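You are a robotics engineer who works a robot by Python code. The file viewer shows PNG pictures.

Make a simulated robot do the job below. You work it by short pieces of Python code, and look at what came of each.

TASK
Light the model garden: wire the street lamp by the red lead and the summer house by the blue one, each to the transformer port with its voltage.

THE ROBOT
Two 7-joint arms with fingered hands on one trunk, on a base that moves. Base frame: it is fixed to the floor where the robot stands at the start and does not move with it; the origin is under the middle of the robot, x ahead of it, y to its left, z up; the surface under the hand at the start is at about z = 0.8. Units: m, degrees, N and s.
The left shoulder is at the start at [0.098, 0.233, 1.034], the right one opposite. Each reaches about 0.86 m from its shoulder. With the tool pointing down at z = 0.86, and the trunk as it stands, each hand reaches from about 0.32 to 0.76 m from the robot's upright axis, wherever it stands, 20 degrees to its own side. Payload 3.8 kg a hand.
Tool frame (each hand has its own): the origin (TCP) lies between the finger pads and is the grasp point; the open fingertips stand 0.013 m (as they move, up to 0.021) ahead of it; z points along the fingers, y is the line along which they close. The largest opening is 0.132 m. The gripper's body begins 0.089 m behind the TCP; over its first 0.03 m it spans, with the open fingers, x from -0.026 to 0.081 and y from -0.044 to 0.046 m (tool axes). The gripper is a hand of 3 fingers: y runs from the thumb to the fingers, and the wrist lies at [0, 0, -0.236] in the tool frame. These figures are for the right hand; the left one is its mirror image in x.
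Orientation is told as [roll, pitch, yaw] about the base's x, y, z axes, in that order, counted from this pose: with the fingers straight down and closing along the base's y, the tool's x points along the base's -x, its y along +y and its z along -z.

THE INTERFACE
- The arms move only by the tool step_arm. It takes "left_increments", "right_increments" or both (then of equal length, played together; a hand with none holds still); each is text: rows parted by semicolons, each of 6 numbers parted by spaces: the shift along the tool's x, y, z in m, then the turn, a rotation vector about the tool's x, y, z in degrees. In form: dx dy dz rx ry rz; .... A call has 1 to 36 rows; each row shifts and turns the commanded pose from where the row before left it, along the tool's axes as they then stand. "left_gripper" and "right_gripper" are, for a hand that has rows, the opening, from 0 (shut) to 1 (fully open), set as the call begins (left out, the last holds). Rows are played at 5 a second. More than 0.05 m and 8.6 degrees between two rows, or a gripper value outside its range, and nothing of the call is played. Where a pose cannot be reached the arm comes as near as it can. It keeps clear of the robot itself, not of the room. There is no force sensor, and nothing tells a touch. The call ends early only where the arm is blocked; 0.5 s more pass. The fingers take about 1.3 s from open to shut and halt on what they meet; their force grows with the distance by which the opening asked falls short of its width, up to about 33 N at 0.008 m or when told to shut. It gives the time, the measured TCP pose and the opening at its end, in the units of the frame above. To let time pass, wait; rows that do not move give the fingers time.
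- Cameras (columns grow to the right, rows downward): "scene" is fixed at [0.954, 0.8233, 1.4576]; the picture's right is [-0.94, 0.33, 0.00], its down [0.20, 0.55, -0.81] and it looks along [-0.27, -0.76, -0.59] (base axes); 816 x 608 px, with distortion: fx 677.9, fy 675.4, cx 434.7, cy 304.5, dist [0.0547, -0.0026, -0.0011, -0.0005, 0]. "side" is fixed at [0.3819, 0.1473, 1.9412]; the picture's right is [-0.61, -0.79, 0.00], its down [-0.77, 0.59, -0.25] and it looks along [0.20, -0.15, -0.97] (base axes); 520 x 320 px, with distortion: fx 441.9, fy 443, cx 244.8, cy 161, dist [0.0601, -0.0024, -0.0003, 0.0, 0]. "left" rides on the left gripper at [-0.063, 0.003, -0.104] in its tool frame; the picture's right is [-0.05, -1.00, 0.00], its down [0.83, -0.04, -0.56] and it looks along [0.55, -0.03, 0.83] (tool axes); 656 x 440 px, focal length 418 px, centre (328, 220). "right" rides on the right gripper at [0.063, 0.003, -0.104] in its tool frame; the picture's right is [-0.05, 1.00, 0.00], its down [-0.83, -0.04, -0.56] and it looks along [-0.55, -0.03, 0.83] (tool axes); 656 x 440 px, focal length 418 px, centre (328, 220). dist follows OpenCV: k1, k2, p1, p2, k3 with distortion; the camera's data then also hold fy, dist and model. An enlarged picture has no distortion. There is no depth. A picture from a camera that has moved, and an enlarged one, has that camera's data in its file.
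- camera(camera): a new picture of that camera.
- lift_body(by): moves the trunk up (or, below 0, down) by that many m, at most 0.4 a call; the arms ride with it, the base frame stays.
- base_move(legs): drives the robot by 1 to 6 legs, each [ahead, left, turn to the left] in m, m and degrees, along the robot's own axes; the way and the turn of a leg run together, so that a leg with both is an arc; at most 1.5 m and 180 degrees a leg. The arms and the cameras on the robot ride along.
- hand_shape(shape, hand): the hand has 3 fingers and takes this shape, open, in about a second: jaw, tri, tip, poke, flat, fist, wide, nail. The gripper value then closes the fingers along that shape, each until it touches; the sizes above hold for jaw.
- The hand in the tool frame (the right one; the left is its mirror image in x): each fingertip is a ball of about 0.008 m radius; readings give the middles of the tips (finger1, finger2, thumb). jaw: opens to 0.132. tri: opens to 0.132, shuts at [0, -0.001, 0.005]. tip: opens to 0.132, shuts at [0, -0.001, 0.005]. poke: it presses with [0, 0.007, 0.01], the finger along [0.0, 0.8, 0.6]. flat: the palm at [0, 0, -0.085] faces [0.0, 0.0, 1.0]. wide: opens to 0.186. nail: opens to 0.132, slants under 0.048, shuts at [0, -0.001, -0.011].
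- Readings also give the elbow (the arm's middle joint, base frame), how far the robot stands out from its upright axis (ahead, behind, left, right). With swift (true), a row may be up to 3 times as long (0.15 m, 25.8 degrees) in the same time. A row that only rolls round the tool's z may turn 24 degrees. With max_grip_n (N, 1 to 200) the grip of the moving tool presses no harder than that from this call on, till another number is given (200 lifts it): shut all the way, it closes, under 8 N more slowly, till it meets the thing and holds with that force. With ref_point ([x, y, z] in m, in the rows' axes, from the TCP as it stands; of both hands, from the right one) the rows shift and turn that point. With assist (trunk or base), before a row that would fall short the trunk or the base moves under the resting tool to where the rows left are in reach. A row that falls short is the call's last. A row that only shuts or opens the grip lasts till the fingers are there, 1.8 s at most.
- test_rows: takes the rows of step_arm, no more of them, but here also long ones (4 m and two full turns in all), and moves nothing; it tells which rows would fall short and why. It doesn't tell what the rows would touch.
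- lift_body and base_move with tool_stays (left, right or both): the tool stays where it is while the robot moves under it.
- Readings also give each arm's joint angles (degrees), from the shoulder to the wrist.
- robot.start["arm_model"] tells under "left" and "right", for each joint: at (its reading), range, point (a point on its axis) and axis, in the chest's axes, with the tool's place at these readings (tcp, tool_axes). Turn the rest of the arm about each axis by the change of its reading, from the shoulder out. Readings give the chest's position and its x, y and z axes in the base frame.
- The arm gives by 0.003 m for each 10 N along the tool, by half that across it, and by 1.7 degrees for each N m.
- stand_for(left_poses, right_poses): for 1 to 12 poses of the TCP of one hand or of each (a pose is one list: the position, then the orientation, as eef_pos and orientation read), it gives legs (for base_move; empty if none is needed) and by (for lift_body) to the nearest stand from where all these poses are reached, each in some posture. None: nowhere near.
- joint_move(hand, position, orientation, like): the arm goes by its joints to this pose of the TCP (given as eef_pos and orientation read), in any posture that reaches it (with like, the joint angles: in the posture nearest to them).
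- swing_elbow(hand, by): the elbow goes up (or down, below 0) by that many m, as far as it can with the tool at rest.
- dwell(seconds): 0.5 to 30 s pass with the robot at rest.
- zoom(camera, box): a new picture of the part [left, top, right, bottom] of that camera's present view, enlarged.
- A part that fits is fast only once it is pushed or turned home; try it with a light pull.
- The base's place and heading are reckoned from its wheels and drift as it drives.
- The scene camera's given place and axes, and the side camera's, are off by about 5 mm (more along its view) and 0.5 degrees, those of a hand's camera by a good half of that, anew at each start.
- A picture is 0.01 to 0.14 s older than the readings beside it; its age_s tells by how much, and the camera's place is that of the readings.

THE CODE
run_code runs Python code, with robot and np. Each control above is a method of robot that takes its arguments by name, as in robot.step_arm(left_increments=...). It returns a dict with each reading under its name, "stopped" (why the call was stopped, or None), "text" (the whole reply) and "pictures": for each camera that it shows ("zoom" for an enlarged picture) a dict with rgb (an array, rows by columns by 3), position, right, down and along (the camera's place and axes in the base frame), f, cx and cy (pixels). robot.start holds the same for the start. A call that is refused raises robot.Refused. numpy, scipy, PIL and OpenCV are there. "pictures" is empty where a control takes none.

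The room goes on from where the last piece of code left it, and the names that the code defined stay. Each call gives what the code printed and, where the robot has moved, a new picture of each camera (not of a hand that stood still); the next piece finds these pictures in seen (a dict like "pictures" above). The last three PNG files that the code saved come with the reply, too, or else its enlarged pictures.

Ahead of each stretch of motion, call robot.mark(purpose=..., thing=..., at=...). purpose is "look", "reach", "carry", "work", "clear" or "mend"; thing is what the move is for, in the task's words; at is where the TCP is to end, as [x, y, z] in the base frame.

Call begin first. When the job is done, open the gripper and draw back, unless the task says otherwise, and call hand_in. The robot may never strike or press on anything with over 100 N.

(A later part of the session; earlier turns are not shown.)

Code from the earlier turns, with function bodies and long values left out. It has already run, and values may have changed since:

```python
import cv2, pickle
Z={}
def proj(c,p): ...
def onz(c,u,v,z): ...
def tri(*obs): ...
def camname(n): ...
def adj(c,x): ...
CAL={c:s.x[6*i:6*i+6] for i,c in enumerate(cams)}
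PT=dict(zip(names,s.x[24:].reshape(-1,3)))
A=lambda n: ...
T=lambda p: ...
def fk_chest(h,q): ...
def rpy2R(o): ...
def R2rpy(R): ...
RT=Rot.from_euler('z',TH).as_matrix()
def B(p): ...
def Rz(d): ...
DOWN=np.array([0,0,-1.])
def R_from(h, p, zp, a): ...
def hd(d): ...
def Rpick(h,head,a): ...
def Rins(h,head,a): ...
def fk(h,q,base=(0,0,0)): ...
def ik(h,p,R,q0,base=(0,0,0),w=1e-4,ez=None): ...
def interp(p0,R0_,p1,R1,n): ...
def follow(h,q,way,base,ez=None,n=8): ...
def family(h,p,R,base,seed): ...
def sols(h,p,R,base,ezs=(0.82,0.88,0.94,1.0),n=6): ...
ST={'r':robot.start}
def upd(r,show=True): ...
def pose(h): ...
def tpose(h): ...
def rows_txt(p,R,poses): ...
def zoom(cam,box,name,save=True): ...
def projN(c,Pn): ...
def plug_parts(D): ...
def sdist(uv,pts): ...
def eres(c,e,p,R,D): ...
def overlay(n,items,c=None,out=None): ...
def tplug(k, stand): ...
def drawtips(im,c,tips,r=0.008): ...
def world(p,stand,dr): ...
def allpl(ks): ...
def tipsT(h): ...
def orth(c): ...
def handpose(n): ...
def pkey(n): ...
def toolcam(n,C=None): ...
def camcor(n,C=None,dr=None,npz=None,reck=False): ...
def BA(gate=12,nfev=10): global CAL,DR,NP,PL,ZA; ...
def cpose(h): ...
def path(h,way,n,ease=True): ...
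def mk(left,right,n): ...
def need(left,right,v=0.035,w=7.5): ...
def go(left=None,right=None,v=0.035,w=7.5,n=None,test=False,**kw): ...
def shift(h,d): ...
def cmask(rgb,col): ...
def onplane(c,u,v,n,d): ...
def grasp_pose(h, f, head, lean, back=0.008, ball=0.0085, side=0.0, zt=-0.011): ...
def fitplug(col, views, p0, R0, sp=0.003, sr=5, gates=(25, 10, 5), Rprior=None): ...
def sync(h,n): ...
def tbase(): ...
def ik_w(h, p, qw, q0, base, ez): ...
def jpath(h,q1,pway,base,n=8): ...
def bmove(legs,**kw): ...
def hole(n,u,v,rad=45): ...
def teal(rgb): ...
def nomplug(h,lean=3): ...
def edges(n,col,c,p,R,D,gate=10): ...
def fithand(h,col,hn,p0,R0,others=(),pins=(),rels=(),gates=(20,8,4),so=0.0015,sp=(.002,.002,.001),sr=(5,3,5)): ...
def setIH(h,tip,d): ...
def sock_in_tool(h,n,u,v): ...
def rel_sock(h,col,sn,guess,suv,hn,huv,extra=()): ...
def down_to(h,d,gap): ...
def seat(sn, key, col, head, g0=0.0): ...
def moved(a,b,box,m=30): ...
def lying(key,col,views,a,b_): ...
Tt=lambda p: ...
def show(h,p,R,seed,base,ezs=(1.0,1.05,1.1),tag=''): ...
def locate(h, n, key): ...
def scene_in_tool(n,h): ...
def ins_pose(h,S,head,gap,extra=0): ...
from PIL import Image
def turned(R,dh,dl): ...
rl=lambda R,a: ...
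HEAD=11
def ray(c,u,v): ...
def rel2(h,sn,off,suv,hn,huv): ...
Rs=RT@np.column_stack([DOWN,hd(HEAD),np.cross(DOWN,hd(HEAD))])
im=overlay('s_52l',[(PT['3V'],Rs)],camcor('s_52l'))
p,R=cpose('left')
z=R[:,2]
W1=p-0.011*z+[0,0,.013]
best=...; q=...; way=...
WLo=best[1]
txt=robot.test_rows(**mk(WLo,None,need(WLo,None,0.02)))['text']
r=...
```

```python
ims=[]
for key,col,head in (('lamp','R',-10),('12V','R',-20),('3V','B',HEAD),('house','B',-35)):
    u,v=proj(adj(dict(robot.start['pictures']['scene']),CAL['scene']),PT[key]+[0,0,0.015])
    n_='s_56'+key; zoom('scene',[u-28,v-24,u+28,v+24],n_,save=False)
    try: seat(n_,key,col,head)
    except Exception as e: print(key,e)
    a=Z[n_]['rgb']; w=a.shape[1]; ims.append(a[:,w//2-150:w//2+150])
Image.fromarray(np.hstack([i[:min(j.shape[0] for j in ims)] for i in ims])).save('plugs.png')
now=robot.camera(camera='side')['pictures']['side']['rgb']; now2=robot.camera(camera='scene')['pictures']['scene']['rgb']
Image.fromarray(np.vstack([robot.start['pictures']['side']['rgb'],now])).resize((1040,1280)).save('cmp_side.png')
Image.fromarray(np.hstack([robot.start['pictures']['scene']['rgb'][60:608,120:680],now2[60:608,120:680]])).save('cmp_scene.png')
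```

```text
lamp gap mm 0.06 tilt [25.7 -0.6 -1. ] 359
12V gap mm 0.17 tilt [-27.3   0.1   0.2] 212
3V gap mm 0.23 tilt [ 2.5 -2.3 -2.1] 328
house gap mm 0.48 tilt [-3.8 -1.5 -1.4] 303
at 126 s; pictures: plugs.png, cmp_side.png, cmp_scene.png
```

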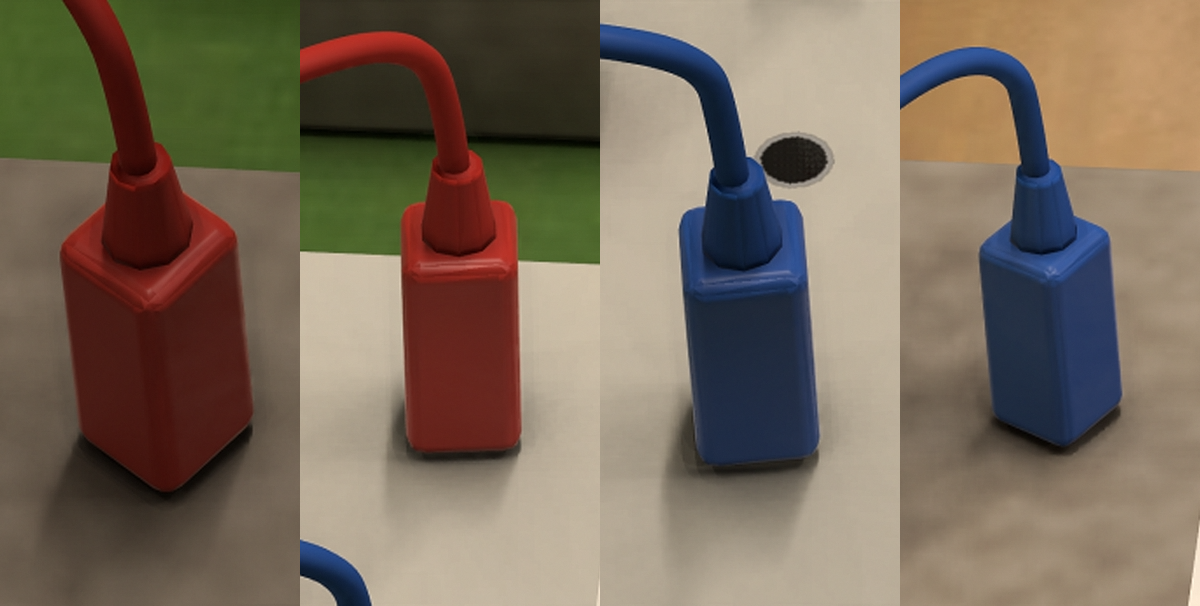

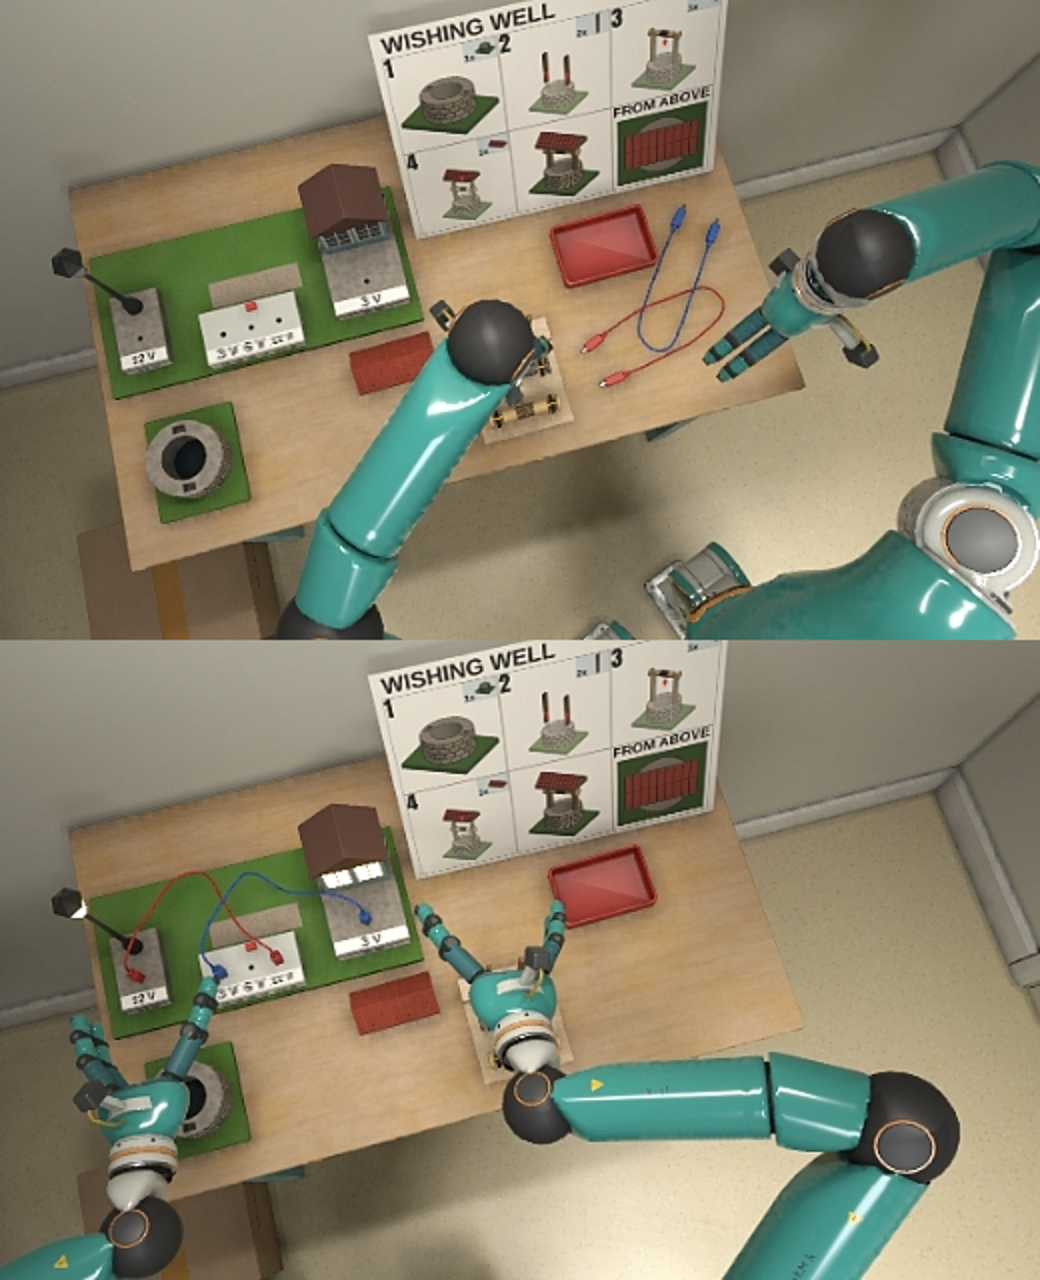

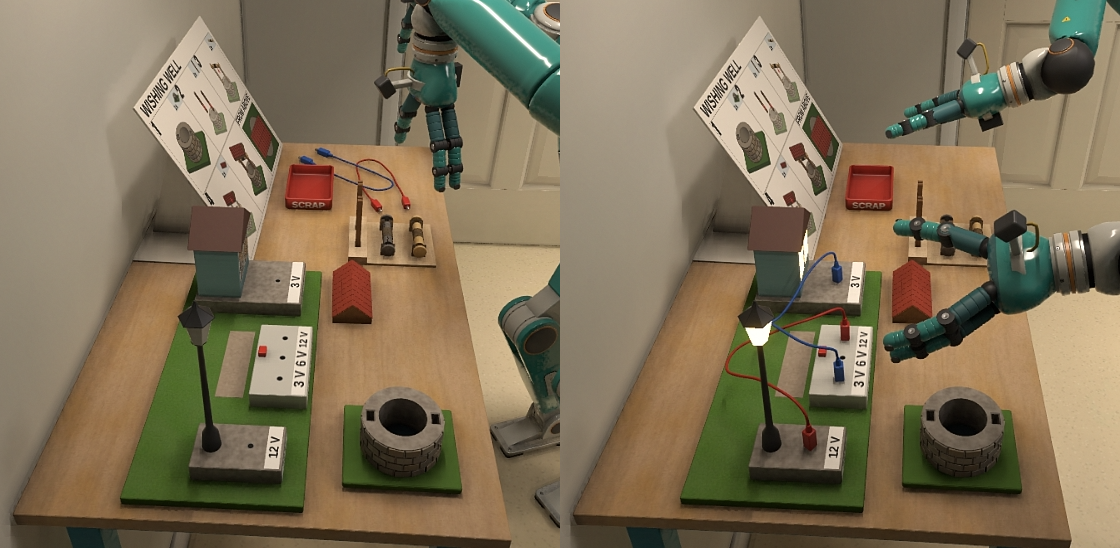

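```python
robot.dwell(seconds=3)
zoom('scene',[240,250,600,520],'s_57')
for nm,box in (('house plug',(335,160,375,215)),('12V plug',(358,282,390,342)),('3V plug',(345,375,378,435)),('lamp plug',(275,522,318,588))): print(nm,moved('s_55','s_57',box,m=12))
```

```text
house plug (np.int64(0), np.int64(0), 1.0)
12V plug (np.int64(0), np.int64(0), 1.0)
3V plug (np.int64(0), np.int64(0), 1.0)
lamp plug (np.int64(0), np.int64(0), 1.0)
at 129 s; pictures: scene, side, s_57.png
```

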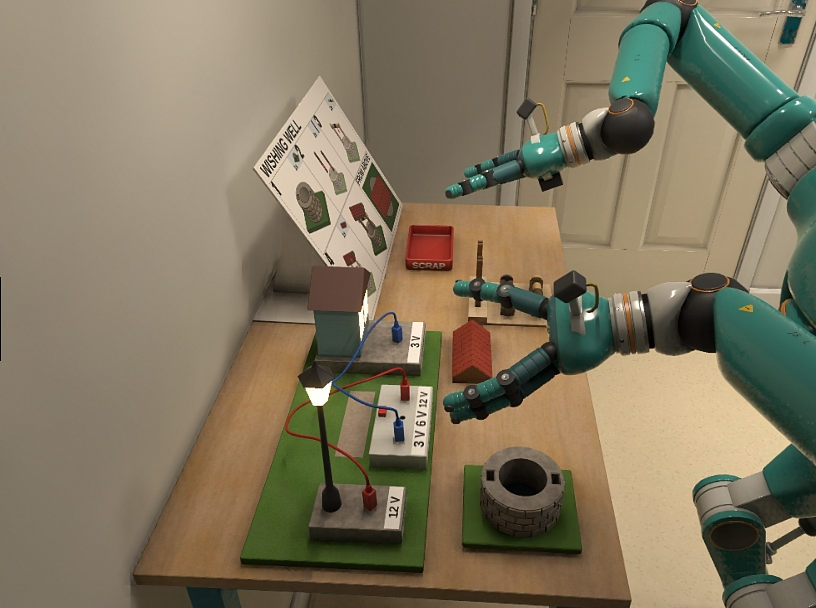

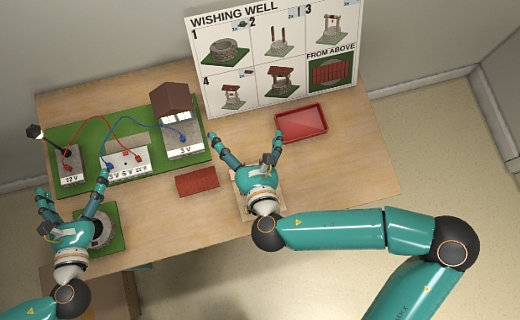

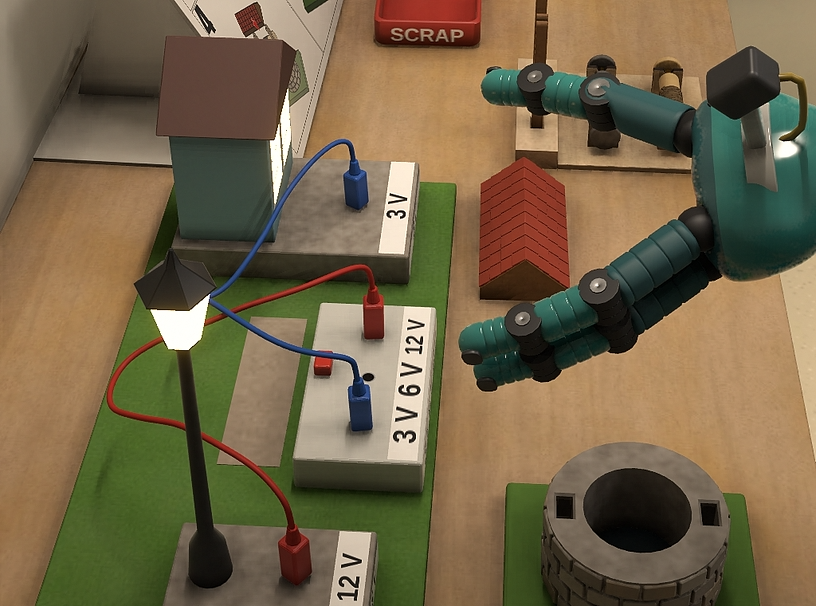

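Request:
hand_in()

```text
Handed in.
```

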